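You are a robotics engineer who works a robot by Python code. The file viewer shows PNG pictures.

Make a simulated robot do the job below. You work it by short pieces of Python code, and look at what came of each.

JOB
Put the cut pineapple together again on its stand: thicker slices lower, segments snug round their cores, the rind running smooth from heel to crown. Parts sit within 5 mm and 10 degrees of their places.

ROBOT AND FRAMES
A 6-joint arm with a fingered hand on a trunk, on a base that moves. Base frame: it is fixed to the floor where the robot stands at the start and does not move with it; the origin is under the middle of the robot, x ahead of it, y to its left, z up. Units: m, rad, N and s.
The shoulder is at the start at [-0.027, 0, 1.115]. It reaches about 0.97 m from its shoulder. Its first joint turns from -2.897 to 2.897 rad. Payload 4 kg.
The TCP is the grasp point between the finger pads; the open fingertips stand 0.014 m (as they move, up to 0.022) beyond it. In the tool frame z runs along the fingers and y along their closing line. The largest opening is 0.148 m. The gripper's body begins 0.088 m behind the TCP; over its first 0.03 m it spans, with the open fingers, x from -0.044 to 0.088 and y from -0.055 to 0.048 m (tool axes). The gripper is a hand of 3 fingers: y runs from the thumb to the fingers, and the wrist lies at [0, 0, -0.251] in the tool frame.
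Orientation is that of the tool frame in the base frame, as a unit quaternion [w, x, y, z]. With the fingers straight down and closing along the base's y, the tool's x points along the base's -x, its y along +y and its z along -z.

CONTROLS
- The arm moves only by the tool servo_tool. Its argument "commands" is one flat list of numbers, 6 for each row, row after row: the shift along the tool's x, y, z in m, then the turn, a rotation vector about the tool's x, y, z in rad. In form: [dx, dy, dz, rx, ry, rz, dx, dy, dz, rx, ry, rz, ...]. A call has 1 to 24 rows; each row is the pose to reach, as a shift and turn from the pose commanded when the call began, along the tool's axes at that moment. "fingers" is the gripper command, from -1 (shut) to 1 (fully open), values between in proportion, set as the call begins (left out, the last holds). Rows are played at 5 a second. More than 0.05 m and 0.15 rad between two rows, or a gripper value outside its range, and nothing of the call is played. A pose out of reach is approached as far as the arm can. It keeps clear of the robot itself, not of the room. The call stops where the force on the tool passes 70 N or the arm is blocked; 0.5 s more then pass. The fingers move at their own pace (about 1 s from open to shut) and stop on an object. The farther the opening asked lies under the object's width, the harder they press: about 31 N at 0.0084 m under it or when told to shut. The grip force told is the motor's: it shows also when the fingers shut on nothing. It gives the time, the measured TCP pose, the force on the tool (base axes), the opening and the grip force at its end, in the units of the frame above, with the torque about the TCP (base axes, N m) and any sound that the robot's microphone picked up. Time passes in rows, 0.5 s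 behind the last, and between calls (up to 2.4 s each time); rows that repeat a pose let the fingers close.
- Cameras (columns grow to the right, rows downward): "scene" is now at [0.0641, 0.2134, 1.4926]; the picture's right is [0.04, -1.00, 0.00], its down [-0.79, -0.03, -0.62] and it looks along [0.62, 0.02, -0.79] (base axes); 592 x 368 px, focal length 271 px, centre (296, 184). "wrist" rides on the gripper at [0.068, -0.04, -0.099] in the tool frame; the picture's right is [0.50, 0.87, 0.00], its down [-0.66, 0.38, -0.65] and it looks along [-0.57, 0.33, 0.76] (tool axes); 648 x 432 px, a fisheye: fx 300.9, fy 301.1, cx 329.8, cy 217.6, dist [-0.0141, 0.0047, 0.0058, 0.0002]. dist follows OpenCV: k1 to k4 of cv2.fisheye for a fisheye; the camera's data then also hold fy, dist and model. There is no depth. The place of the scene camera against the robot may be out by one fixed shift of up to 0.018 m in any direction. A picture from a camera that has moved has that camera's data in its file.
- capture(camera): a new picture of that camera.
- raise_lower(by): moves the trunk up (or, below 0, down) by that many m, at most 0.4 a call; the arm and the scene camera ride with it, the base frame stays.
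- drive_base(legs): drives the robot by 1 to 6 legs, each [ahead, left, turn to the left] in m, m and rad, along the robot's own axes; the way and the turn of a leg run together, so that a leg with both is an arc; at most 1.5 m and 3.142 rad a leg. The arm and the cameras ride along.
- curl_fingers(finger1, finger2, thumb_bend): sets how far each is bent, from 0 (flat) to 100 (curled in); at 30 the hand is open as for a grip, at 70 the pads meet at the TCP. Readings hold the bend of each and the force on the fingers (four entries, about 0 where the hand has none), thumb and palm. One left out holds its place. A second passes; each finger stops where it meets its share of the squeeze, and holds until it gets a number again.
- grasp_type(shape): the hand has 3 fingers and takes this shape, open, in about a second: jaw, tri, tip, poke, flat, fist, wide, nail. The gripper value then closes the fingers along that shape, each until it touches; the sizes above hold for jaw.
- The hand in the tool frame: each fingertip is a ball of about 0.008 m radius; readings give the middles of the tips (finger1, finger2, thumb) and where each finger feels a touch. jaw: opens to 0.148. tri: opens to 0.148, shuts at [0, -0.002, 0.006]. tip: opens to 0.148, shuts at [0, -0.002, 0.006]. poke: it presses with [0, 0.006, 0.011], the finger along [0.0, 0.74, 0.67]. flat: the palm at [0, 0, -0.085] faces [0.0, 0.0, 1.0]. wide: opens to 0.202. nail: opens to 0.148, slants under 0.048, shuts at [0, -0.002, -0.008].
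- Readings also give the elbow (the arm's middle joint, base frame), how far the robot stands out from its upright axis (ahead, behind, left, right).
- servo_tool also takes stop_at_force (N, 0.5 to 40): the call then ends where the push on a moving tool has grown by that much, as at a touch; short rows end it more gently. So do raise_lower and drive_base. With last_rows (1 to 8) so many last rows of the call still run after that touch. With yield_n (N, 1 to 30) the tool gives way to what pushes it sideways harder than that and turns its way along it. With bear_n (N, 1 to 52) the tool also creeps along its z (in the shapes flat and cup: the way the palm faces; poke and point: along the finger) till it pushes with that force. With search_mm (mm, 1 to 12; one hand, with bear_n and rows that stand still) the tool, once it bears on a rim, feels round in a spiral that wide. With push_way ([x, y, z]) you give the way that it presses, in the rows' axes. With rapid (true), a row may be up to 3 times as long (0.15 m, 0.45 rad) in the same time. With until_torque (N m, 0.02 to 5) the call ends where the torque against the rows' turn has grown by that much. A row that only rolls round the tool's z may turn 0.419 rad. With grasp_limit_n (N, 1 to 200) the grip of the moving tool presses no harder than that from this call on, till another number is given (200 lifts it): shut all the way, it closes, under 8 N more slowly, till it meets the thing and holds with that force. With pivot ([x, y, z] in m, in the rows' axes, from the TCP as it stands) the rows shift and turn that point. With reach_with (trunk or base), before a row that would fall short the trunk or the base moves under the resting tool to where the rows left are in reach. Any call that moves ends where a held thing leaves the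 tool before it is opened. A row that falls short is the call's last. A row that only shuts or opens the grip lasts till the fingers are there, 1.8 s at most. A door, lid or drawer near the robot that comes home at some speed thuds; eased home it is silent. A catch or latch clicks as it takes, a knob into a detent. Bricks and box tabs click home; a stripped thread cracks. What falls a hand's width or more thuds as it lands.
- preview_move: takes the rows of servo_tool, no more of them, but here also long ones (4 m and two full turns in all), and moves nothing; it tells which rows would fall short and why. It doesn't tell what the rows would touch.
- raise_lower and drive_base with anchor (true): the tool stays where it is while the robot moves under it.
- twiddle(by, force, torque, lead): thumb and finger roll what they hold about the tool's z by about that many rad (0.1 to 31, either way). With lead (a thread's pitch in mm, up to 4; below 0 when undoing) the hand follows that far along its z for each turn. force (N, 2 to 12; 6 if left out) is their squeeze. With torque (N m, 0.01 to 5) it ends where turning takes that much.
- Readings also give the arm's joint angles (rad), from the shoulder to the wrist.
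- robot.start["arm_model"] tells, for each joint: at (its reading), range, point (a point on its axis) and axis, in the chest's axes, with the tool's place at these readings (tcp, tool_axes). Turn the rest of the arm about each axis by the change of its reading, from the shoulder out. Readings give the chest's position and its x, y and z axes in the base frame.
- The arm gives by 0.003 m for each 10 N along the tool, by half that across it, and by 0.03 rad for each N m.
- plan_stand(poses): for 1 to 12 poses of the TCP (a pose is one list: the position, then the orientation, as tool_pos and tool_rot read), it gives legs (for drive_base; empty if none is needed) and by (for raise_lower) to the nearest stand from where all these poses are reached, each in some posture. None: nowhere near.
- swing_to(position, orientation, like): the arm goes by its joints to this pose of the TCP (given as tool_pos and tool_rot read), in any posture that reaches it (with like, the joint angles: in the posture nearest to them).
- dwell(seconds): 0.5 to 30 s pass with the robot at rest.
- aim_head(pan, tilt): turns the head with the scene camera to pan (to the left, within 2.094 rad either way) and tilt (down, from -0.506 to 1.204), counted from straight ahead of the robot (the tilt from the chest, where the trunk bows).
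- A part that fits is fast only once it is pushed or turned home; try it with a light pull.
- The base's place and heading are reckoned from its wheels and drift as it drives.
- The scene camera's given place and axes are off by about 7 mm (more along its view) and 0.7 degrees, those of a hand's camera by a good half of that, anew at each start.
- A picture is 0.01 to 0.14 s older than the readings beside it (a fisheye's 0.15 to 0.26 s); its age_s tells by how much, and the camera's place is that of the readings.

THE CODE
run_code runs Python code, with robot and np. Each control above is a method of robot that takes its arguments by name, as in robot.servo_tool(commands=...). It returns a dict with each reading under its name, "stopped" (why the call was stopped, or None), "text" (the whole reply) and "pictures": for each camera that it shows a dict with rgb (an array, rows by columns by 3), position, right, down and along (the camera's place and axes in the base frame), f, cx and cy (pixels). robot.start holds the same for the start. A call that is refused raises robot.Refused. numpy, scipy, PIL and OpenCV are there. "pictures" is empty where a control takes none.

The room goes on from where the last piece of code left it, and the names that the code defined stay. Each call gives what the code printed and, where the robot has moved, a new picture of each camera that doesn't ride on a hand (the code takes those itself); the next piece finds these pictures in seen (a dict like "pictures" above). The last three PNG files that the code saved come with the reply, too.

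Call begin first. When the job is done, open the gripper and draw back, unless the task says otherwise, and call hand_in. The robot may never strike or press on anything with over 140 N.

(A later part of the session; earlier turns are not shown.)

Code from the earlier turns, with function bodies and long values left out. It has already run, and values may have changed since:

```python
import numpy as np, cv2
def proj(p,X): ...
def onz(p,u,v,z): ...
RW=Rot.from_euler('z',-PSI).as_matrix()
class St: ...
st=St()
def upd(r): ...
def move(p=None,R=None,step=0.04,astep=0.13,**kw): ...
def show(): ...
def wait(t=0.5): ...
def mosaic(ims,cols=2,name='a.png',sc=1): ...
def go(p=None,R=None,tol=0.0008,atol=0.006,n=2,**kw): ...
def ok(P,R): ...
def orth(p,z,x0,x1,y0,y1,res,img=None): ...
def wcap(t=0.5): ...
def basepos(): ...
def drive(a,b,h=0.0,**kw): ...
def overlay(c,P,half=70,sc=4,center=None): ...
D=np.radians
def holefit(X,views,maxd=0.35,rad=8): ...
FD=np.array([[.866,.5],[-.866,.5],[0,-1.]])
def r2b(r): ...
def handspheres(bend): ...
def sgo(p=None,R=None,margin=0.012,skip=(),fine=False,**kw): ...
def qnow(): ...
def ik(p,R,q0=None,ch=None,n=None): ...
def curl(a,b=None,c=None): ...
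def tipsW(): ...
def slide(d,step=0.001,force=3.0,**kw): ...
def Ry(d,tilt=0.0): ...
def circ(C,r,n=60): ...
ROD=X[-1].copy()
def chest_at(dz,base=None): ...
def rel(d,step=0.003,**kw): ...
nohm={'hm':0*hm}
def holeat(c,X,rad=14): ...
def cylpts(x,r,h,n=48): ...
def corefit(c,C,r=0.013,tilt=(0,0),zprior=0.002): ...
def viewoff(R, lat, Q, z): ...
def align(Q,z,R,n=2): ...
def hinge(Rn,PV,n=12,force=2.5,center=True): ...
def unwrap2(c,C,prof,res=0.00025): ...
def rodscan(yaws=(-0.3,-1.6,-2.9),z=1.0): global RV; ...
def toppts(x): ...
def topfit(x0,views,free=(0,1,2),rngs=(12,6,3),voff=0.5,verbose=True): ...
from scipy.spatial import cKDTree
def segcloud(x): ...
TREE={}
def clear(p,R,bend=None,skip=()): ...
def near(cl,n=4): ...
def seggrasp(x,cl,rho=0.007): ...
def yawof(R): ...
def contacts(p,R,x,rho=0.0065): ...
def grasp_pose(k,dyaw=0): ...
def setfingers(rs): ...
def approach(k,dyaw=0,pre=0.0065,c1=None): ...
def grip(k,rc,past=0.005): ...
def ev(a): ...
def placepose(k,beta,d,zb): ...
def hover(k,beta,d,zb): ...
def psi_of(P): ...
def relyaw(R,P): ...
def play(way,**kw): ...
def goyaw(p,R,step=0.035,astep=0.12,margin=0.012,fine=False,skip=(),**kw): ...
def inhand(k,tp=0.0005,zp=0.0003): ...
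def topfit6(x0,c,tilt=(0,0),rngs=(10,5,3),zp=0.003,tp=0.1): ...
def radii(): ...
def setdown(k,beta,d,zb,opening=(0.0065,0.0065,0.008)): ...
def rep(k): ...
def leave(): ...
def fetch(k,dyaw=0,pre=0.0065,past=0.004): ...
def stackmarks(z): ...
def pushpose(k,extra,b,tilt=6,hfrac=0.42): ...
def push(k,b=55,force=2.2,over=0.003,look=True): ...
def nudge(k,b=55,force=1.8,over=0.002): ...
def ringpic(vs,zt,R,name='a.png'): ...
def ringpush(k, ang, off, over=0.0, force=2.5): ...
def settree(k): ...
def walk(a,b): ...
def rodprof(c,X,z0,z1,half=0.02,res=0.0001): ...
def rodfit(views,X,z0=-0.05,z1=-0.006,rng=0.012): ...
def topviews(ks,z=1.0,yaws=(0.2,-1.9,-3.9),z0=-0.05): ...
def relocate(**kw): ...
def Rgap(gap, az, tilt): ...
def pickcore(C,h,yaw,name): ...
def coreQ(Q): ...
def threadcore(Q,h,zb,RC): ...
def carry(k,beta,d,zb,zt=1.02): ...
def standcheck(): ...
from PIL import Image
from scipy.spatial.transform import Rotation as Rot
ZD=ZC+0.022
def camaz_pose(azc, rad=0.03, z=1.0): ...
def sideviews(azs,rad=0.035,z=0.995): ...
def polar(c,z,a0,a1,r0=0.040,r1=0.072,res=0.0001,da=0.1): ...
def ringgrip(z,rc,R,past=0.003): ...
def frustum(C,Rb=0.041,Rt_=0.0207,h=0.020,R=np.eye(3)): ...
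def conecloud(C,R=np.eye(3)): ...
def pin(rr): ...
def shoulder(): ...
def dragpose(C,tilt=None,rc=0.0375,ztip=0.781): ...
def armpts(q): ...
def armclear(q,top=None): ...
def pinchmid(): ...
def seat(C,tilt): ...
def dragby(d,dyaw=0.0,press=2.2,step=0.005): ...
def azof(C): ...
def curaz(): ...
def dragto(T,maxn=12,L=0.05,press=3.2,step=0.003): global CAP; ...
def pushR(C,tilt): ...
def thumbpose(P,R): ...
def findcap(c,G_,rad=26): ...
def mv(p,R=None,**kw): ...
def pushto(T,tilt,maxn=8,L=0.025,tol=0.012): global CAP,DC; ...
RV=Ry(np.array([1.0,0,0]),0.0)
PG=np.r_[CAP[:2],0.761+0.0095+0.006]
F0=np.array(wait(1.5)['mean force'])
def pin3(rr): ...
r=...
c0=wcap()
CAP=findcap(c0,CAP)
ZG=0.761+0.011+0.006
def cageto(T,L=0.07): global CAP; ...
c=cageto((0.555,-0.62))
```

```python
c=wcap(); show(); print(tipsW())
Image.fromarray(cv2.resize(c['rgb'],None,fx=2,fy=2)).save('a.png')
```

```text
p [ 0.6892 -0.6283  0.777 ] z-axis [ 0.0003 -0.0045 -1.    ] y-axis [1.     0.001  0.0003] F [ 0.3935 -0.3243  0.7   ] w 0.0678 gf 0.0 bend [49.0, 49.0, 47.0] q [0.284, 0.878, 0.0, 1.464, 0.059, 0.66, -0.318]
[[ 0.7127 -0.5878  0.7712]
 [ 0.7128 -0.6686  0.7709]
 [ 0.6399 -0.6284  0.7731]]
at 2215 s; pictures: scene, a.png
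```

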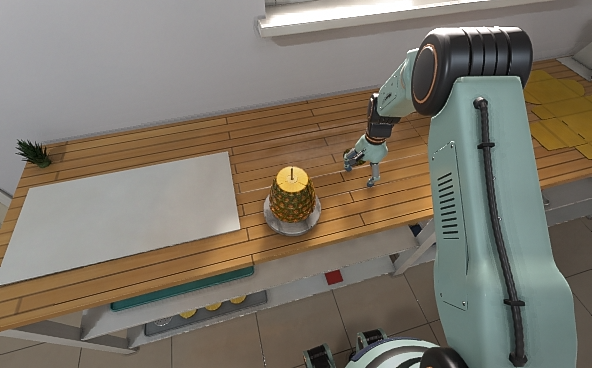

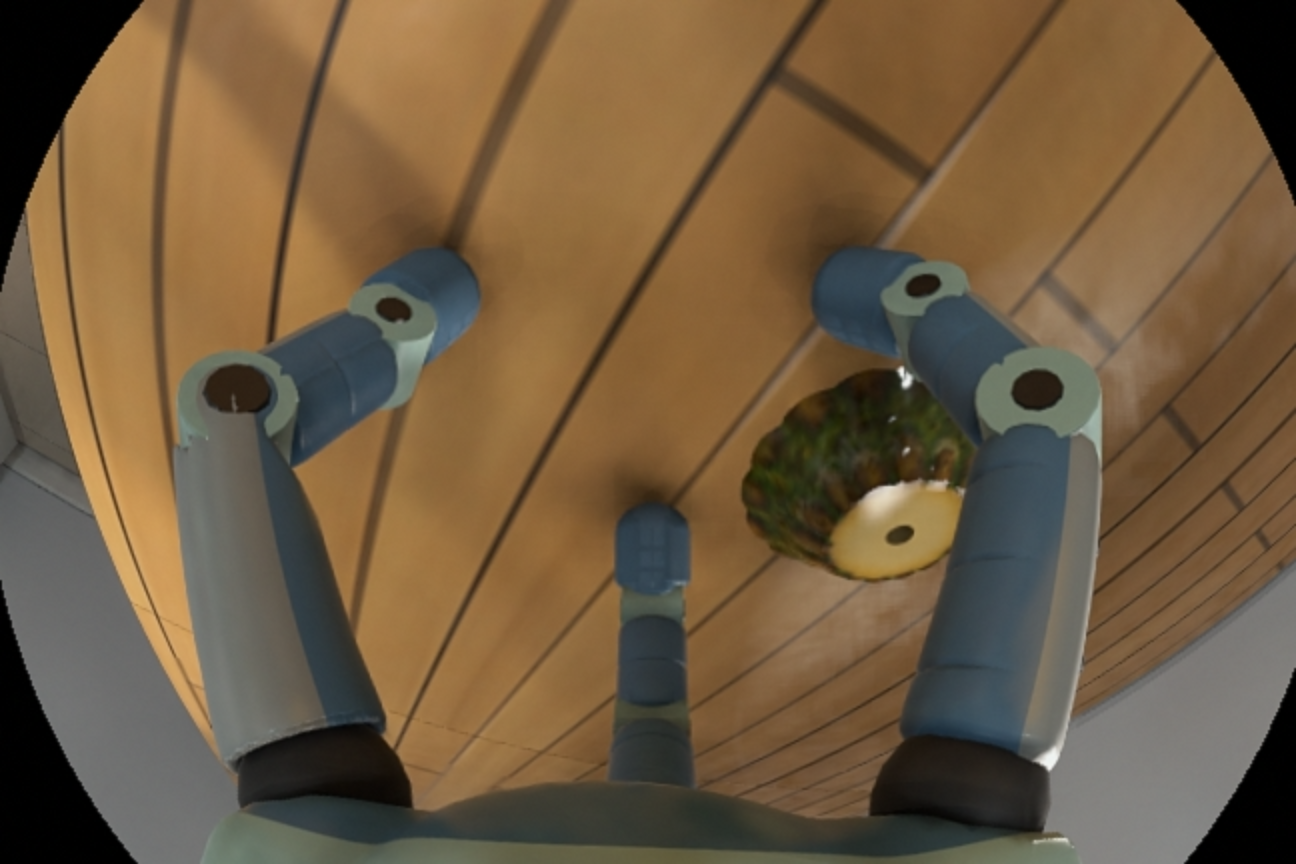

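```python
CAP=holeat(c,onz(c,450,267.5,0.781),rad=8); print(CAP); TREE['cap']=cKDTree(conecloud(CAP))
sgo(st.p+[0,0,0.035],margin=0.002,step=0.01)
setfingers([0.030,0.030,0.070]); print(radii())
sgo(np.r_[CAP[:2]+[0.022,0],ZG+0.03],RV,margin=0.004,step=0.02,fine=True)
c=wcap(); CAP=findcap(c,CAP); TREE['cap']=cKDTree(conecloud(CAP)); p=np.r_[CAP[:2]+[0.022,0],ZG]; print(CAP,near(clear(p,RV)))
r=slide(p-st.p,step=0.002,force=2.0); print(r['stopped'])
def cageto(T,L=0.06,lead=0.0165):
    global CAP
    for i in range(8):
        d=np.asarray(T)-CAP[:2]; n=np.linalg.norm(d)
        if n<0.004: break
        u=d/n; G_=CAP[:2]+u*min(L,n); p=np.r_[G_+[lead,0],ZG]
        if not ok(p,RV): raise RuntimeError('reach')
        cl=clear(p,RV,skip=('cap','table'))
        if min(cl.values())<0.03: raise RuntimeError(str(near(cl)))
        r=mv(p,RV,step=0.005,stop_at_force=5.0)
        c=wcap(); CAP=findcap(c,st.p[:2]-[lead,0]); print('cap',CAP[:2],'lead mm',((st.p-CAP)[:2]*1e3).round(1),r['stopped'])
        if r['stopped'] and 'force' in r['stopped']: break
        if n<=L: break
    TREE['cap']=cKDTree(conecloud(CAP)); return c
c=cageto((0.555,-0.62))
mosaic([overlay(c,frustum(CAP),215,2)],cols=1)
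```

```text
[ 0.7673 -0.6311  0.781 ]
[0.0292 0.0294 0.072 ]
[ 0.7673 -0.6306  0.781 ] [('cap', 3.0), ('table', 3.0), ('stack', 149.5), ('core', 158.8)]
None
cap [ 0.7077 -0.6271] lead mm [15.3  0.2] None
cap [ 0.6475 -0.6229] lead mm [17.9 -1.2] None
cap [ 0.5878 -0.622 ] lead mm [16.  -0.2] None
cap [ 0.5548 -0.6185] lead mm [16.8 -2. ] None
at 2237 s; pictures: scene, a.png
```

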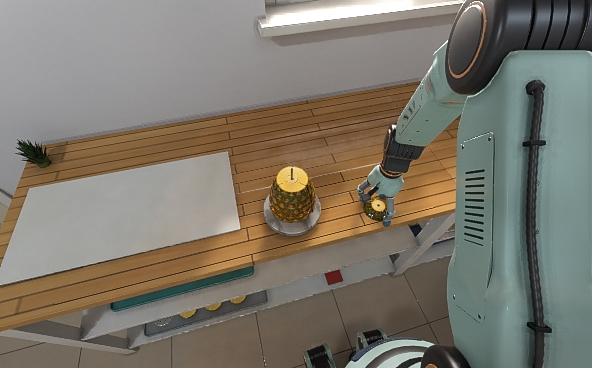

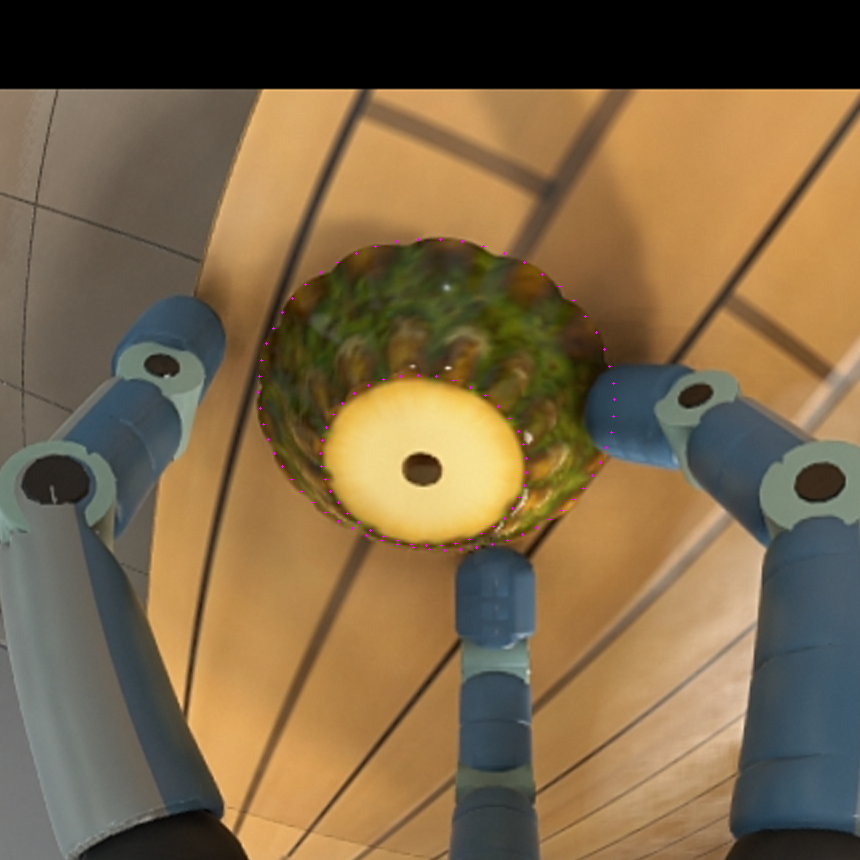

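```python
c=cageto((0.528,-0.62))
mv(st.p+[0.004,0,0.035],step=0.008); setfingers([0.075]*3)
EV=[]
for dy in (0,D(-115),D(75)):
    R=Rot.from_euler('z',dy).as_matrix()@RV; goyaw(np.r_[CAP[0]-0.01,CAP[1],0.835],R); EV.append(wcap())
ims=[]
for c in EV:
    C=findcap(c,CAP); print(C)
    im=orth(c,0.761,0.45,0.60,-0.70,-0.54,0.00025)[0].copy()
    for a in np.arange(0.46,0.52,0.01): y=int((0.60-a)/0.00025); im[y,::6]=(255,0,255); cv2.putText(im,'%.2f'%a,(2,y-2),0,0.45,(255,255,255),1)
    ims.append(im)
mosaic(ims,cols=3)
```

```text
cap [ 0.5288 -0.6183] lead mm [15.9 -0.8] None
[ 0.5285 -0.6178  0.781 ]
[ 0.5284 -0.6198  0.781 ]
[ 0.5286 -0.6186  0.781 ]
at 2255 s; pictures: scene, a.png
```

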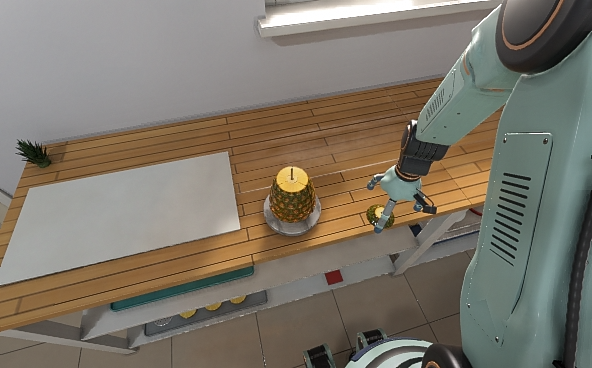

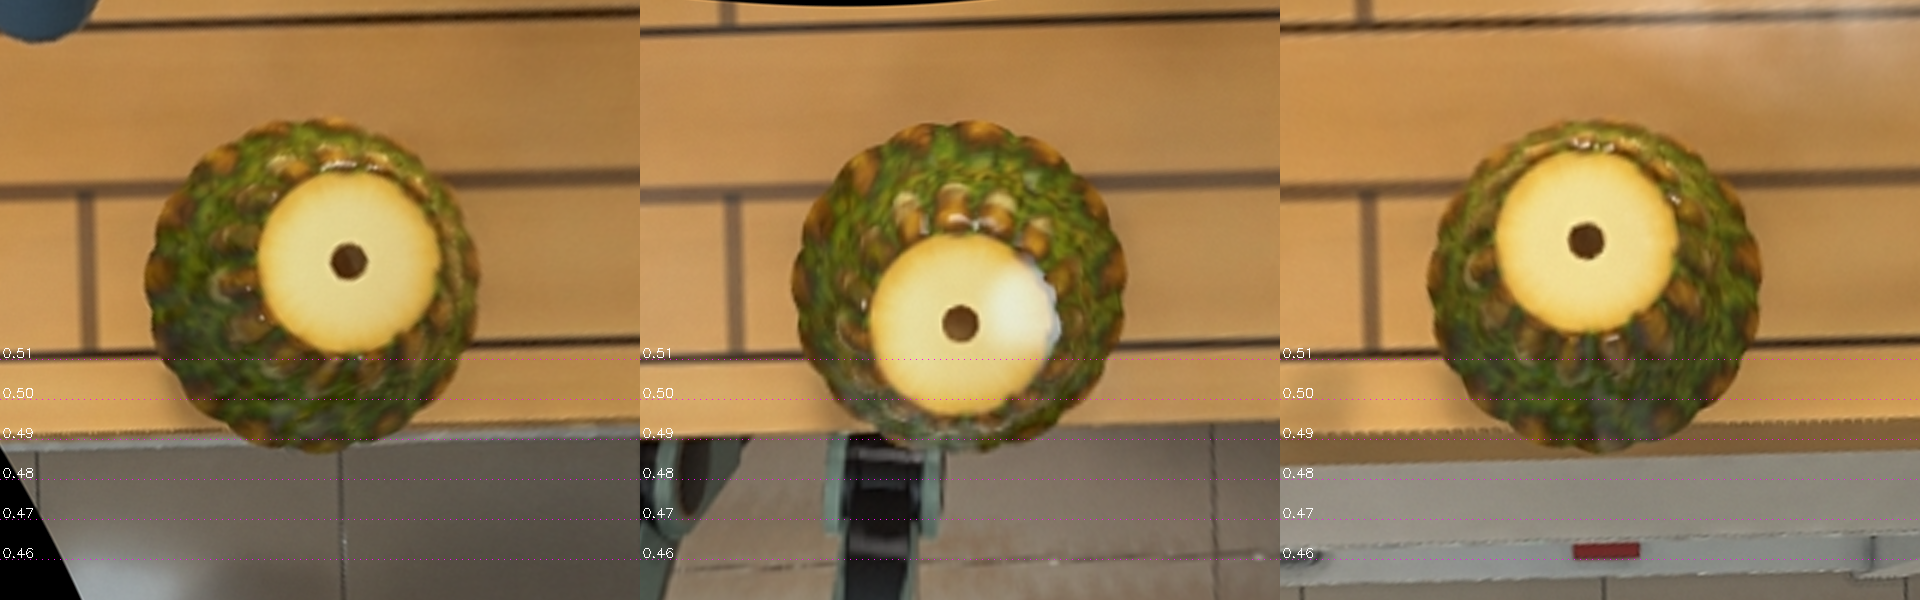

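```python
EDGE=0.4927
CAP=np.array([0.5285,-0.6187,0.781]); TREE['cap']=cKDTree(conecloud(CAP))
goyaw(np.r_[CAP[:2]+[0.022,0],0.83],RV); setfingers([0.030,0.030,0.074])
sgo(np.r_[CAP[:2]+[0.022,0],ZG+0.02],RV,margin=0.003,step=0.015,fine=True)
p=np.r_[CAP[:2]+[0.022,0],ZG]; r=slide(p-st.p,step=0.002,force=2.0); print(r['stopped'])
c=wcap(); CAP=findcap(c,CAP); print(CAP)
r=mv(np.r_[EDGE+0.016+0.0165,CAP[1],ZG],RV,step=0.003); c=wcap(); CAP=findcap(c,st.p[:2]-[0.0165,0]); print('margin',(CAP[0]-EDGE)*1e3,(st.p-CAP)*1e3)
for i in range(4):
    m=CAP[0]-EDGE
    if m<0.0095: break
    r=mv(np.r_[st.p[0]-min(0.004,m-0.0085),st.p[1],ZG],RV,step=0.001); c=wcap(); CAP=findcap(c,CAP); print('margin',(CAP[0]-EDGE)*1e3,(st.p-CAP)*1e3)
TREE['cap']=cKDTree(conecloud(CAP))
im=orth(c,0.761,0.44,0.59,-0.70,-0.54,0.00025)[0].copy()
for a in np.arange(0.46,0.52,0.01): y=int((0.59-a)/0.00025); im[y,::6]=(255,0,255); cv2.putText(im,'%.2f'%a,(2,y-2),0,0.45,(255,255,255),1)
mosaic([im,overlay(c,frustum(CAP),150,2)],cols=2)
```

```text
None
[ 0.5296 -0.6184  0.781 ]
margin 17.626826317273636 [14.514  -0.5975 -2.    ]
margin 13.296003804311951 [14.7806  0.2754 -2.5   ]
margin 6.9006985212199385 [16.4665 -2.2478 -3.2   ]
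at 2270 s; pictures: scene, a.png
```

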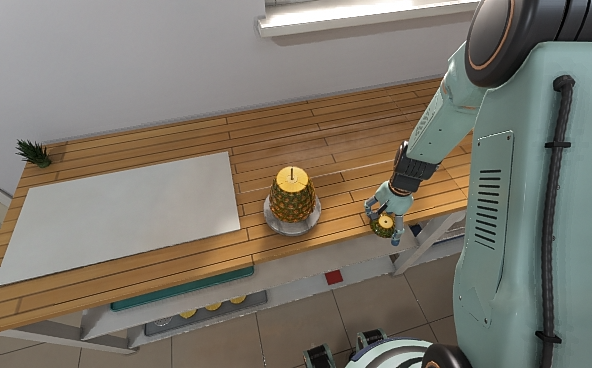

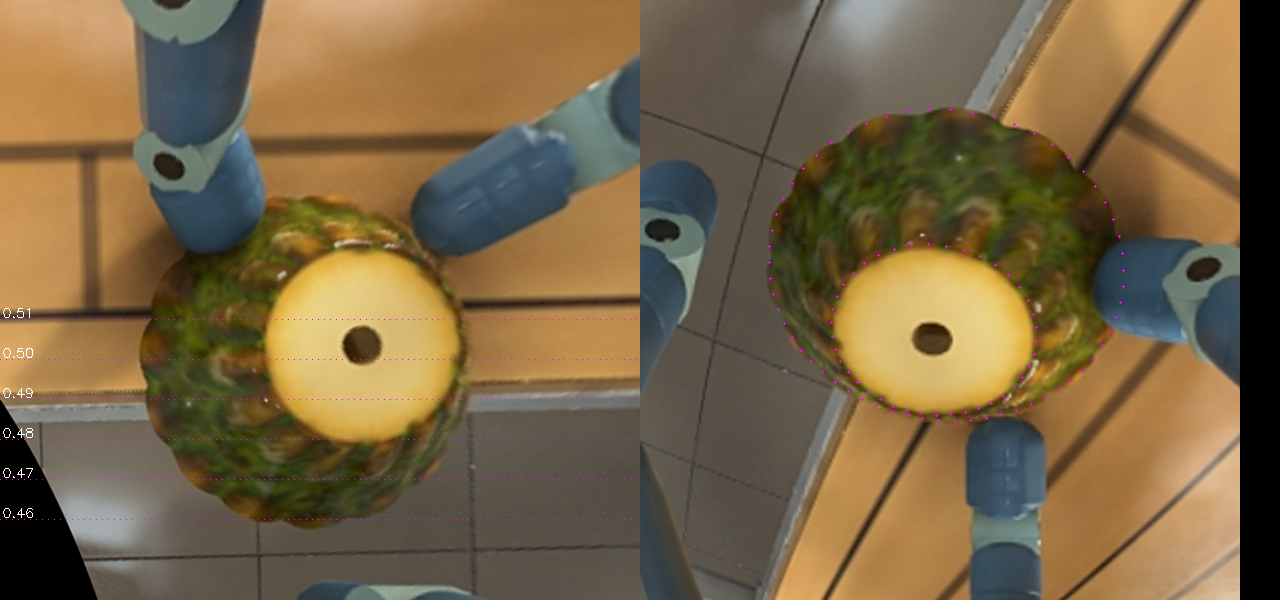

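```python
C00=CAP.copy(); okk=True
for i in range(3):
    mv(st.p+[0.0025,0,0],step=0.00125); wait(1.0); c=wcap(); C=findcap(c,CAP); print(((C-C00)*1e3).round(1),st.r['finger forces'],((st.p-C)*1e3).round(1))
    if np.linalg.norm(C-C00)>0.002: okk=False; break
if okk:
    mv(st.p+[0.003,0,0.04],step=0.004); wait(2.0); c=wcap(); C=findcap(c,CAP); print(((C-C00)*1e3).round(1))
im=orth(c,0.761,0.44,0.59,-0.70,-0.54,0.00025)[0].copy()
mosaic([im,overlay(c,frustum(CAP),150,2)],cols=2)
```

```text
[ 0.5 -0.6  0. ] [0.1, 0.0, 0.0, 0.0, 0.0, 0.0] [19.1 -2.7 -2.2]
[0.  0.5 0. ] [0.0, 0.0, 0.0, 0.0, 0.1, 0.1] [21.5 -1.5 -3.6]
[ 0.8 -0.8  0. ] [0.0, 0.1, 0.0, 0.0, 0.0, 0.0] [24.1 -1.6 -3.1]
[ 0.6 -1.2  0. ]
at 2282 s; pictures: scene, a.png
```

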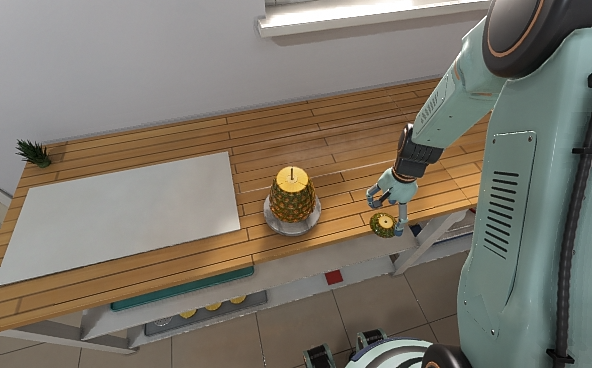

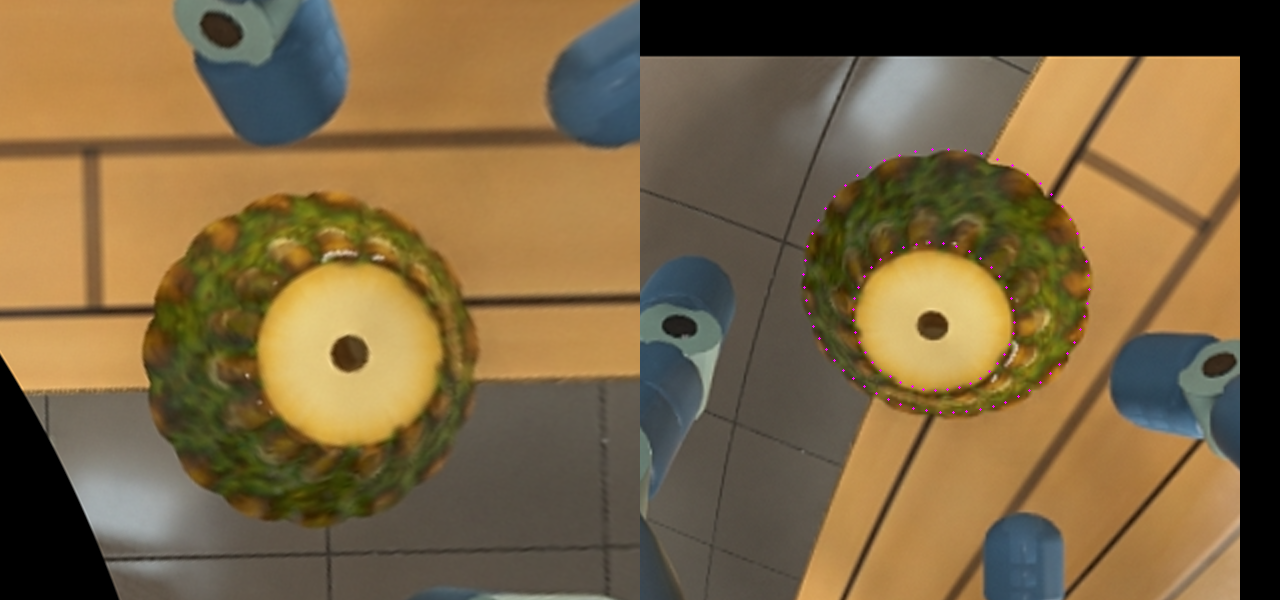

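```python
CAP=np.array([0.4998,-0.6178,0.781]); TREE['cap']=cKDTree(conecloud(CAP))
sgo(np.array([0.56,-0.63,0.92]),RV,step=0.02)
sgo(np.array([0.60,-0.64,1.0]),RV,step=0.03)
def RHor(h,pitch=0.0):
    z=np.array([np.cos(h)*np.cos(pitch),np.sin(h)*np.cos(pitch),-np.sin(pitch)]); x=np.array([np.sin(h),-np.cos(h),0]); return np.c_[x,np.cross(z,x),z]
print(RHor(0), RV)
for base in [(-0.15,-0.47),(-0.25,-0.47),(-0.15,-0.25),(-0.2,-0.30)]:
  for dz in (0,-0.16):
    ch=chest_at(dz,np.r_[base,0.0]); print('base',base,'dz',dz)
    # start: hand down, thumb away from the robot, in front of the chest
    q=qnow(); R0=Ry(np.array([-1.0,0,0])); p0=np.array([base[0]+0.45,base[1]-0.1,1.0])
    q[5]=2.8
    for sgn in (1,-1):
        q1=q.copy(); q1[5]=sgn*2.8; o=ik(p0,R0,q0=q1,ch=ch); q1=o[0]
        out=[]
        for p,R in [(np.array([0.38,-0.618,0.80]),RHor(0)),(np.array([0.478,-0.618,0.772]),RHor(0)),(np.array([0.55,-0.60,1.0]),RHor(0)),(np.array([0.585,-0.363,1.0]),RHor(0)),(np.array([0.585,-0.363,0.945]),RHor(0))]:
            o=ik(p,R,q0=q1,ch=ch); q1=o[0]; out.append((q1.round(2).tolist(),o[1],float(o[2].min()),o[3]))
        if sgn==1:
            for t in out: print('    ',t)
```

```text
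[[ 0.  0.  1.]
 [-1. -0.  0.]
 [ 0. -1. -0.]] [[-0.  1.  0.]
 [ 1.  0.  0.]
 [ 0.  0. -1.]]
base (-0.15, -0.47) dz 0
     ([0.4, 1.25, 1.97, 2.73, 1.78, -0.03], 0.0, 0.12, 0.18)
     ([0.32, 1.33, 1.63, 2.83, 1.54, 0.06], 0.0, 0.04, 1.54)
     ([0.26, 0.8, 1.8, 2.86, 1.19, 0.14], 0.0, -0.0, 1.19)
     ([-0.2, 0.84, 1.69, 3.36, 1.11, -0.13], 0.0, -0.5, 1.11)
     ([-0.2, 0.96, 1.63, 3.35, 1.18, -0.11], 0.0, -0.5, 1.15)
base (-0.15, -0.47) dz -0.16
     ([0.42, 0.72, 2.27, 2.73, 1.65, 0.06], 0.0, 0.13, 0.31)
     ([0.33, 0.83, 1.94, 2.82, 1.44, 0.11], 0.0, 0.04, 1.44)
     ([0.28, 0.39, 1.83, 2.8, 0.91, 0.28], 0.0, 0.04, 0.91)
     ([-0.21, 0.45, 1.72, 3.42, 0.84, -0.24], 0.0, -0.56, 0.84)
     ([-0.21, 0.55, 1.73, 3.4, 0.94, -0.2], 0.0, -0.55, 0.89)
base (-0.25, -0.47) dz 0
     ([0.32, 1.25, 1.69, 2.83, 1.53, 0.06], 0.0, 0.04, 0.19)
     ([0.26, 1.4, 1.26, 2.87, 1.25, 0.13], 0.0, -0.0, 1.25)
     ([0.22, 0.95, 1.39, 2.87, 0.94, 0.19], 0.0, -0.02, 0.94)
     ([-0.17, 1.02, 1.23, 3.37, 0.84, -0.18], 0.0, -0.51, 0.84)
     ([-0.17, 1.14, 1.16, 3.36, 0.89, -0.16], 0.0, -0.5, 0.86)
base (-0.25, -0.47) dz -0.16
     ([0.33, 0.76, 1.97, 2.82, 1.4, 0.13], 0.0, 0.05, 0.28)
     ([0.27, 0.93, 1.59, 2.86, 1.19, 0.17], 0.0, 0.01, 1.19)
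     ([0.23, 0.6, 1.42, 2.79, 0.7, 0.32], 0.0, 0.01, 0.7)
     ([-0.18, 0.67, 1.26, 3.45, 0.61, -0.3], 0.0, -0.59, 0.61)
     ([-0.18, 0.76, 1.27, 3.41, 0.7, -0.25], 0.0, -0.57, 0.66)
base (-0.15, -0.25) dz 0
     ([0.81, 1.32, 1.53, 2.34, 1.51, 0.21], 0.0, 0.17, 0.29)
     ([0.69, 1.46, 1.16, 2.44, 1.31, 0.33], 0.0, 0.43, 1.31)
     ([0.62, 0.98, 1.39, 2.43, 1.09, 0.48], 0.0, 0.41, 1.09)
     ([0.21, 0.84, 1.69, 2.91, 1.11, 0.14], 0.0, -0.04, 1.1)
     ([0.21, 0.96, 1.63, 2.92, 1.18, 0.12], 0.0, -0.05, 1.15)
base (-0.15, -0.25) dz -0.16
     ([0.83, 0.87, 1.81, 2.33, 1.47, 0.34], 0.0, 0.16, 0.52)
     ([0.7, 1.0, 1.51, 2.43, 1.3, 0.41], 0.0, 0.43, 1.3)
     ([0.65, 0.63, 1.42, 2.32, 0.94, 0.73], 0.0, 0.43, 0.94)
     ([0.23, 0.45, 1.71, 2.84, 0.84, 0.25], 0.0, 0.02, 0.84)
     ([0.22, 0.55, 1.72, 2.87, 0.94, 0.21], 0.0, -0.01, 0.89)
base (-0.2, -0.3) dz 0
     ([0.67, 1.31, 1.54, 2.47, 1.48, 0.19], 0.0, 0.16, 0.27)
     ([0.57, 1.47, 1.12, 2.55, 1.24, 0.31], 0.0, 0.32, 1.24)
     ([0.51, 1.0, 1.31, 2.53, 1.0, 0.44], 0.0, 0.31, 1.0)
     ([0.11, 0.9, 1.51, 3.01, 0.99, 0.09], 0.0, -0.15, 0.99)
     ([0.11, 1.02, 1.45, 3.02, 1.05, 0.08], 0.0, -0.16, 1.02)
base (-0.2, -0.3) dz -0.16
     ([0.69, 0.85, 1.82, 2.46, 1.41, 0.3], 0.0, 0.16, 0.46)
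     ([0.58, 1.0, 1.47, 2.54, 1.22, 0.37], 0.0, 0.33, 1.22)
     ([0.53, 0.66, 1.34, 2.4, 0.83, 0.68], 0.0, 0.33, 0.83)
     ([0.12, 0.53, 1.54, 2.97, 0.73, 0.15], 0.0, -0.11, 0.73)
     ([0.11, 0.63, 1.55, 2.99, 0.83, 0.13], 0.0, -0.13, 0.78)
at 2285 s; pictures: scene
```

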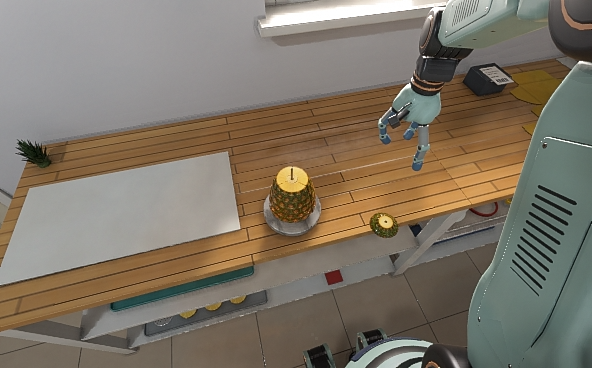

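```python
r=drive(-0.15,-0.29); print(r['stopped'],basepos(),st.p)
upd(robot.aim_head(pan=-0.3,tilt=0.75))
setfingers([0.04,0.04,0.04])
h0=D(45); R0=Ry(-ev(h0)); P0=np.array([0.28,-0.58,0.97])
goyaw(P0,R0); show()
WAY=[(np.array([0.32,-0.56,0.95]),RHor(h0,D(60))),(np.array([0.35,-0.54,0.93]),RHor(h0,D(30))),(np.array([0.37,-0.54,0.92]),RHor(D(40),0)),(np.array([0.39,-0.60,0.88]),RHor(D(1),0)),(np.array([0.40,-0.618,0.775]),RHor(D(1))),(np.array([0.478,-0.618,0.772]),RHor(D(1))),(np.array([0.53,-0.6,0.9]),RHor(D(1))),(np.array([0.55,-0.52,1.02]),RHor(D(12))),(np.array([0.585,-0.37,1.02]),RHor(D(25))),(np.array([0.585,-0.37,0.945]),RHor(D(25)))]
q=qnow()
for p,R in WAY:
    o=ik(p,R,q0=q); q=o[0]; print(p,q.round(2),o[1],o[2].min(),o[3],'wrist',armpts(q)[4].round(2),'elbow',armpts(q)[2].round(2))
```

```text
base [-0.1516 -0.2847] 0.009 chest [-0.211  -0.2856  1.1177] pitch 0.144 out [0.498, 0.286, 0.349, 0.26] travel [-0.263, 0.054]
None [-0.1516 -0.2847  0.009 ] [ 0.2888 -0.4551  0.9993]
p [ 0.2799 -0.5804  0.971 ] z-axis [ 0.  0. -1.] y-axis [-0.7069 -0.7073  0.    ] F [-1.0012 -0.598   0.3   ] w 0.0568 gf 0.0 bend [52.0, 52.0, 52.0] q [0.597, 0.492, 0.0, 1.593, 0.098, 0.939, 1.714]
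[ 0.32 -0.56  0.95] [0.74 0.6  1.62 0.79 0.96 1.11] 0.0 0.95 0.91 wrist [ 0.23 -0.65  1.17] elbow [ 0.04 -0.45  1.37]
[ 0.35 -0.54  0.93] [0.83 0.82 1.59 1.29 1.25 0.67] 0.0 0.75 0.99 wrist [ 0.2  -0.69  1.06] elbow [ 0.05 -0.5   1.31]
[ 0.37 -0.54  0.92] [0.83 1.11 1.48 1.66 1.64 0.46] 0.0 0.36 1.31 wrist [ 0.18 -0.7   0.92] elbow [ 0.07 -0.54  1.21]
[ 0.39 -0.6   0.88] [0.75 1.09 1.79 2.4  1.53 0.17] 0.0 0.39 1.53 wrist [ 0.14 -0.6   0.88] elbow [ 0.09 -0.52  1.21]
[ 0.4   -0.618  0.775] [0.74 1.38 1.49 2.4  1.51 0.18] 0.0 0.46 1.51 wrist [ 0.15 -0.62  0.77] elbow [ 0.1  -0.54  1.11]
[ 0.478 -0.618  0.772] [0.65 1.44 1.24 2.47 1.35 0.28] 0.0 0.39 1.35 wrist [ 0.23 -0.62  0.77] elbow [ 0.12 -0.51  1.08]
[ 0.53 -0.6   0.9 ] [0.59 1.15 1.4  2.51 1.22 0.34] 0.0 0.35 1.22 wrist [ 0.28 -0.6   0.9 ] elbow [ 0.13 -0.48  1.19]
[ 0.55 -0.52  1.02] [0.53 0.88 1.53 2.34 1.18 0.48] 0.0 0.38 1.18 wrist [ 0.3  -0.57  1.02] elbow [ 0.12 -0.44  1.28]
[ 0.585 -0.37   1.02 ] [0.34 0.88 1.5  2.29 1.17 0.49] 0.0 0.53 1.17 wrist [ 0.36 -0.48  1.02] elbow [ 0.14 -0.39  1.28]
[ 0.585 -0.37   0.945] [0.34 1.04 1.42 2.32 1.22 0.42] 0.0 0.55 1.19 wrist [ 0.36 -0.48  0.94] elbow [ 0.16 -0.4   1.22]
at 2294 s; pictures: scene
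```

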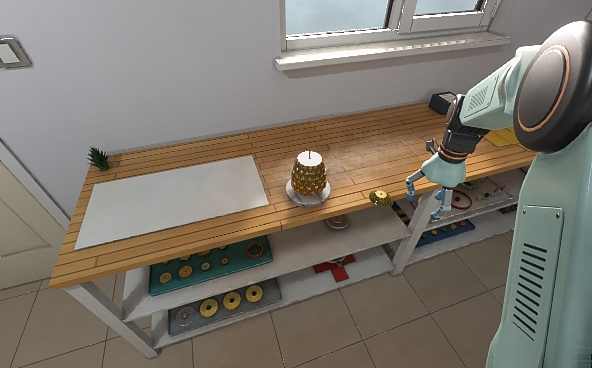

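```python
_clear0=clear
def clear(p,R,bend=None,skip=()):
    out=_clear0(p,R,bend,skip)
    if 'table' not in skip:
        S=handspheres(st.r['bend'] if bend is None else bend); P=p+S[:,:3]@R.T
        da=EDGE-P[:,0]; dz=P[:,2]-0.761; out['table']=(np.where((da>0)&(dz>0),np.hypot(da,dz),np.maximum(da,dz))-S[:,3]).min()
    return out
for p,R in WAY[:4]: sgo(p,R,margin=0.03,step=0.025,astep=0.09)
show()
HV=[wcap()]
sgo(np.array([0.43,-0.635,0.86]),RHor(D(1),D(12)),margin=0.03,step=0.02); HV.append(wcap())
sgo(np.array([0.43,-0.56,0.85]),RHor(D(1),D(12)),margin=0.03,step=0.02); HV.append(wcap())
mosaic([overlay(c,frustum(CAP),110,3) for c in HV],cols=3)
Image.fromarray(cv2.resize(HV[1]['rgb'],None,fx=2,fy=2)).save('b.png')
```

```text
p [ 0.3895 -0.598   0.881 ] z-axis [0.9998 0.0186 0.0017] y-axis [ 0.0017  0.0027 -1.    ] F [-0.2517  0.5888 -0.2   ] w 0.0567 gf 0.1 bend [52.0, 52.0, 52.0] q [0.747, 1.086, 0.0, 1.801, 2.393, 1.531, 0.175]
at 2305 s; pictures: scene, a.png, b.png
```

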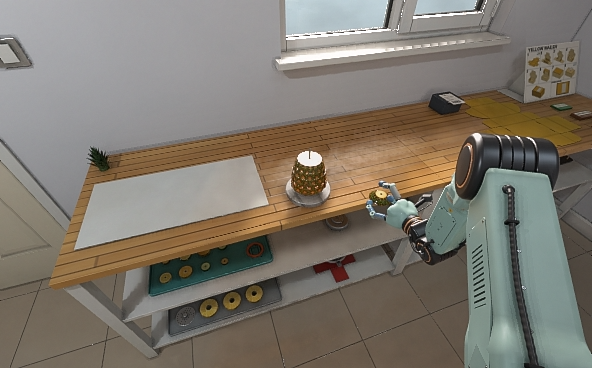

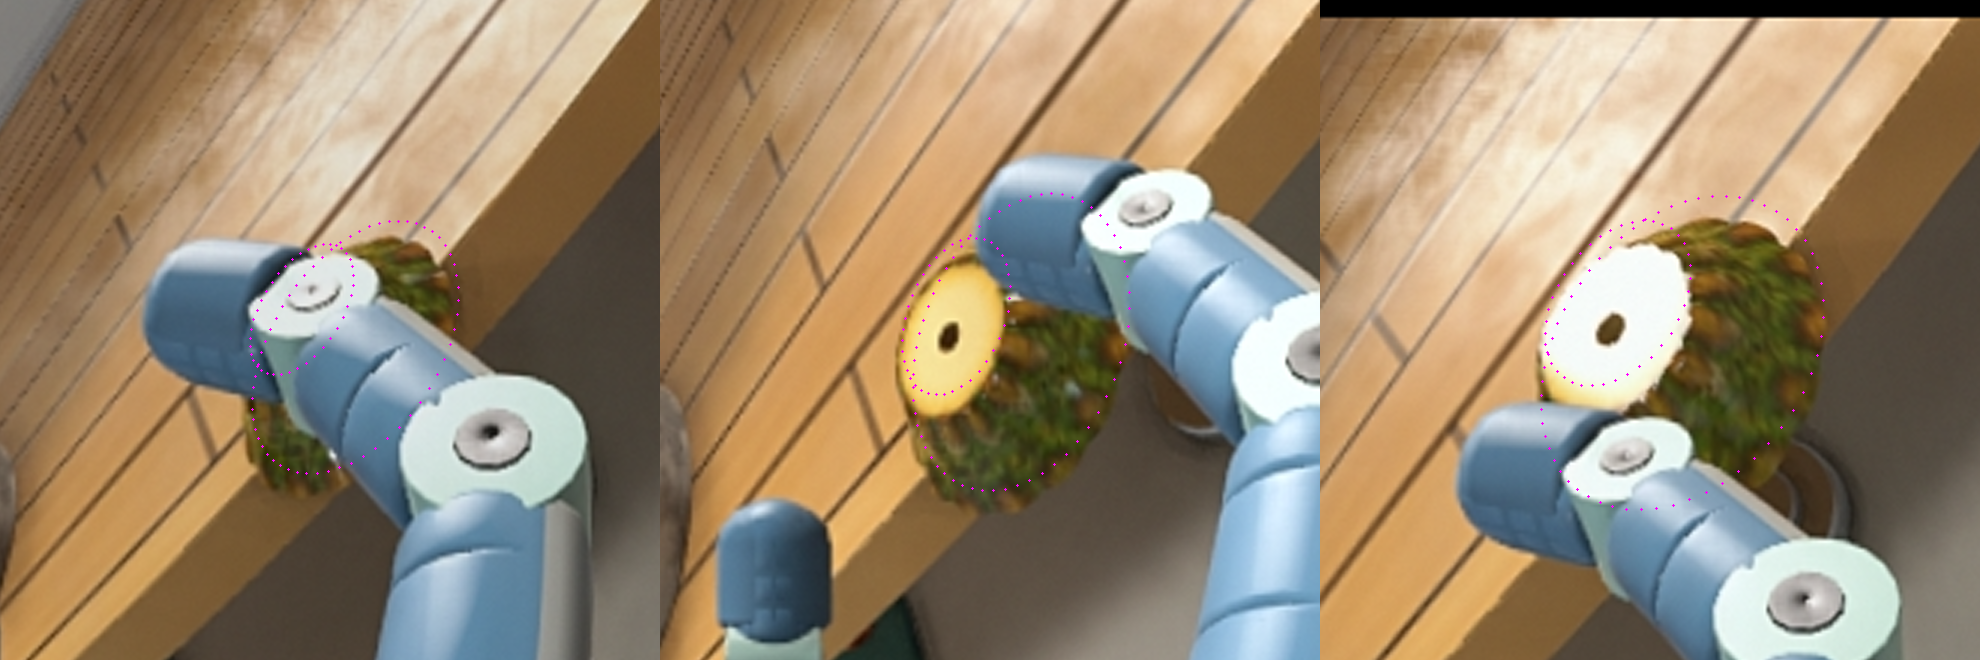

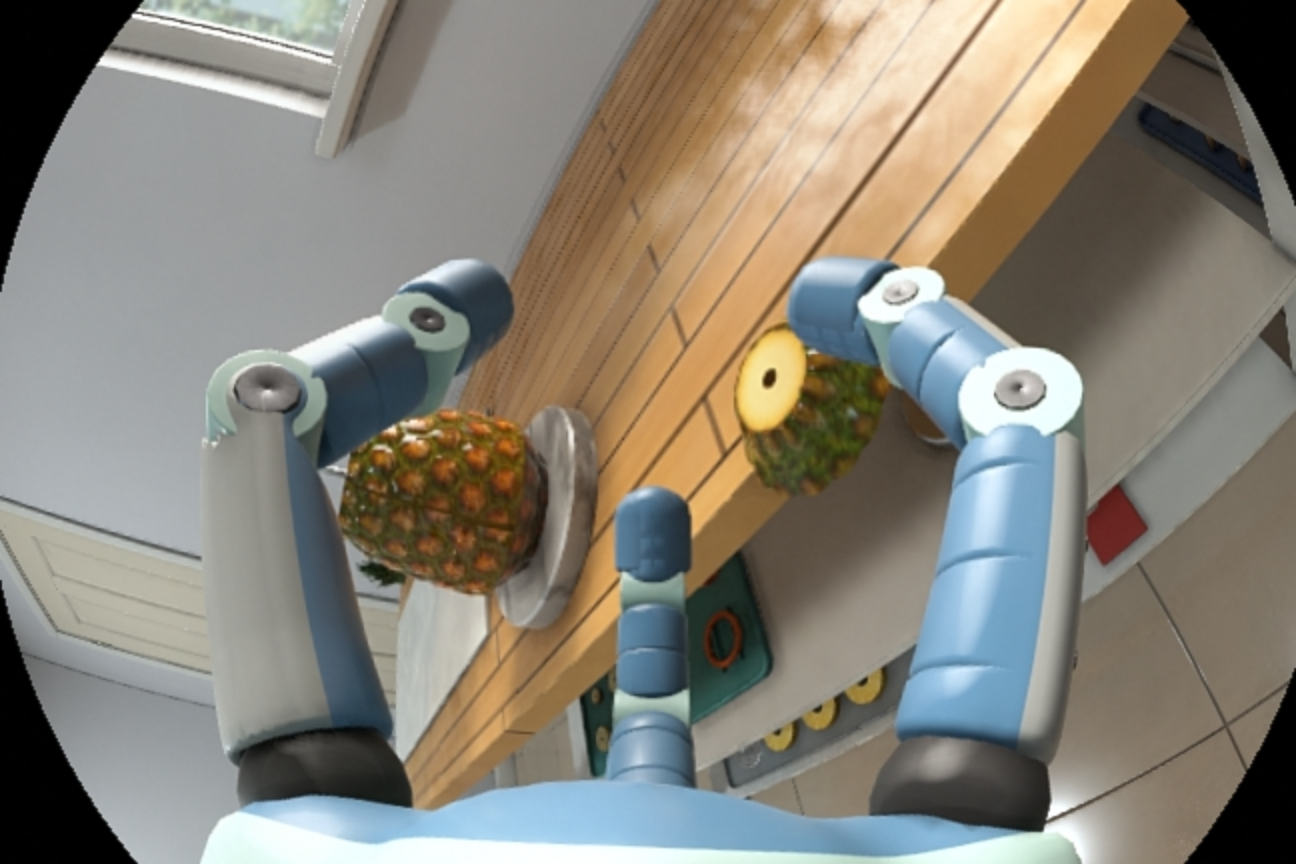

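```python
Xg=onz(HV[2],*(proj(HV[2],frustum(CAP)).mean(0)+(np.array([1611-1320,329])/3-110)),0.781); print(Xg)
X,e=holefit(Xg,[c|nohm for c in HV[1:]],0.3,8); print(X,e)
CAP=np.r_[X[:2],0.781]; TREE['cap']=cKDTree(conecloud(CAP))
sgo(np.array([0.47,-0.60,0.845]),RHor(D(1),D(25)),margin=0.015,step=0.015); HV.append(wcap())
sgo(np.array([0.43,-0.615,0.81]),RHor(D(1),0),margin=0.015,step=0.015); HV.append(wcap())
X,e=holefit(X,[c|nohm for c in HV[1:]],0.3,8); print(X,e)
for c in HV[1:]:
    try: print(holeat(c,np.r_[X[:2],0.781],rad=8))
    except Exception as ex: print('none')
def edgepts(a0,sl=-0.023,b0=-0.62): b=np.arange(-0.72,-0.52,0.005); return np.c_[a0+sl*(b-b0),b,0*b+0.761]
mosaic([overlay(c,np.r_[frustum(X),edgepts(X[0]-0.0065)],130,3,center=proj(c,X)) for c in HV[1:]],cols=2)
```

```text
[ 0.4944 -0.6127  0.781 ]
[ 0.4982 -0.612   0.7782] [array([0.3, 0.2]), array([-0.3, -0.2])]
[ 0.4979 -0.6119  0.779 ] [array([-0.4,  0.2]), array([-0.9, -0.5]), array([0.2, 1.3]), array([ 1.3, -0.9])]
[ 0.4953 -0.6138  0.781 ]
[ 0.4944 -0.6124  0.781 ]
[ 0.4968 -0.613   0.781 ]
[ 0.4938 -0.6127  0.781 ]
at 2309 s; pictures: scene, a.png
```

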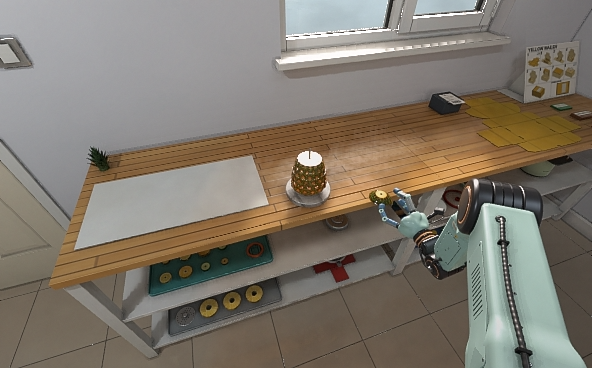

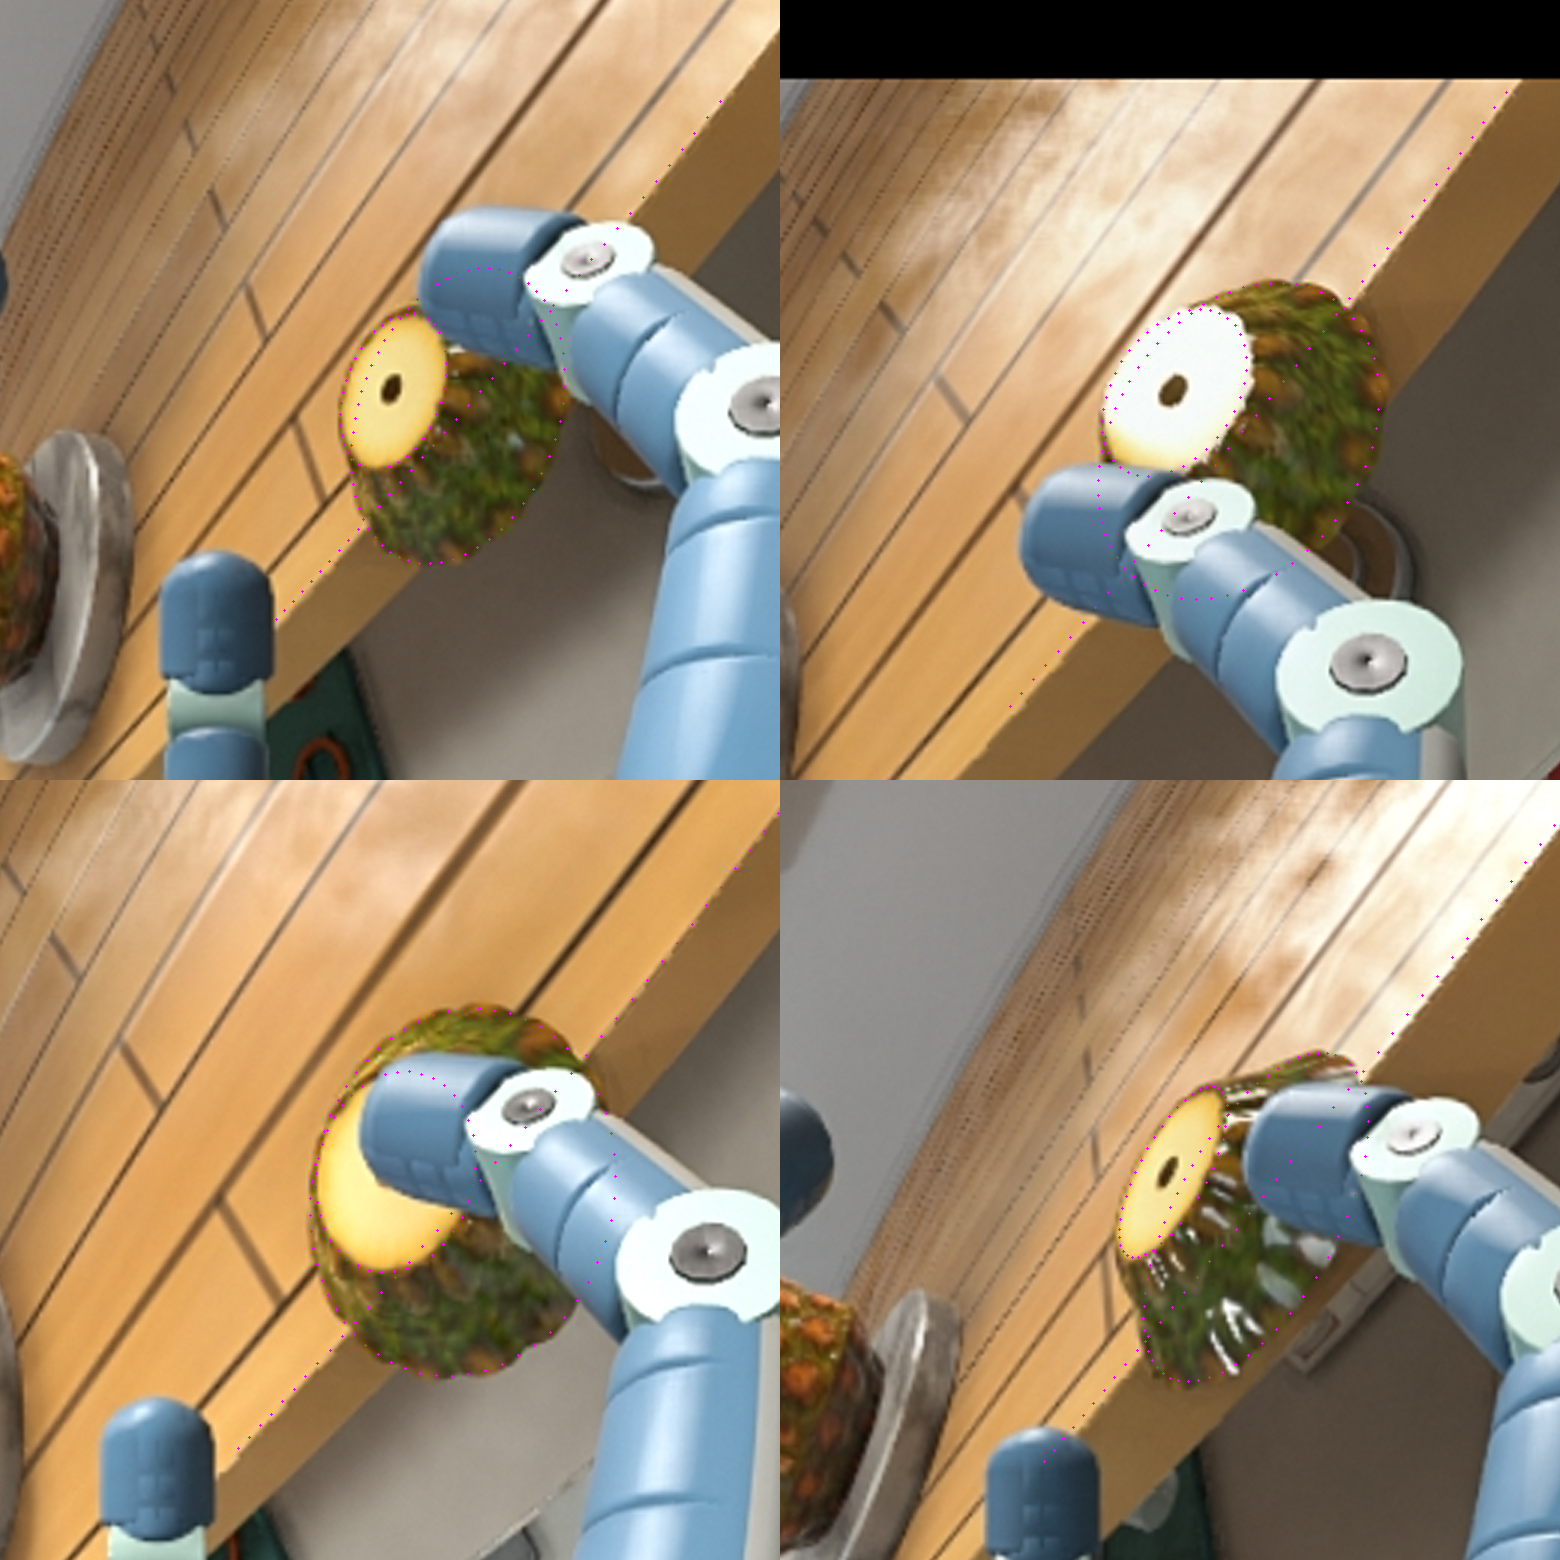

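```python
X,e=holefit(X,[HV[i]|nohm for i in (1,2,4)],0.3,8); print(X,e)
CAP=X.copy(); TREE['cap']=cKDTree(conecloud(CAP)); EDGE=CAP[0]-0.0065
sgo(np.array([0.44,-0.60,0.93]),RHor(D(5)),margin=0.015,step=0.025)
HT=D(25); RT=RHor(HT); eT=ev(HT); nT=ev(HT+np.pi/2)
RVW=[]
for back,lat,z,pit in [(0.07,-0.07,1.01,10),(0.045,0.0,1.0,0),(0.03,0.07,1.01,10),(0.0,0.0,1.03,15)]:
    p=np.r_[(ROD-eT*back+nT*lat)[:2],z]; sgo(p,RHor(HT,D(pit)),margin=0.018,step=0.025); RVW.append(wcap())
print(np.round([c['position'] for c in RVW],3))
xy=rodfit(RVW,ROD,z0=-0.04,z1=-0.012,rng=0.012)
Xr=np.r_[xy,ROD[2]]
mosaic([overlay(c,np.r_[[Xr],circ(np.r_[xy,ZD],0.0402),circ(np.r_[xy,ZD],0.013,20)],100,4,center=proj(c,Xr-[0,0,0.03])) for c in RVW],cols=2)
```

```text
[ 0.4965 -0.6122  0.7797] [array([-0.4,  0.9]), array([-0.4, -0.4]), array([ 0.9, -0.6])]
[[ 0.519 -0.556  1.061]
 [ 0.506 -0.491  1.038]
 [ 0.499 -0.416  1.063]
 [ 0.557 -0.462  1.092]]
rod [ 0.6062 -0.3647] (offset mm, score, rival) [(0.5, 6.2, 1.7), (-0.2, 10.4, 2.6), (-0.0, 13.3, 3.4), (-0.2, 7.7, 3.3)]
at 2318 s; pictures: scene, a.png
```

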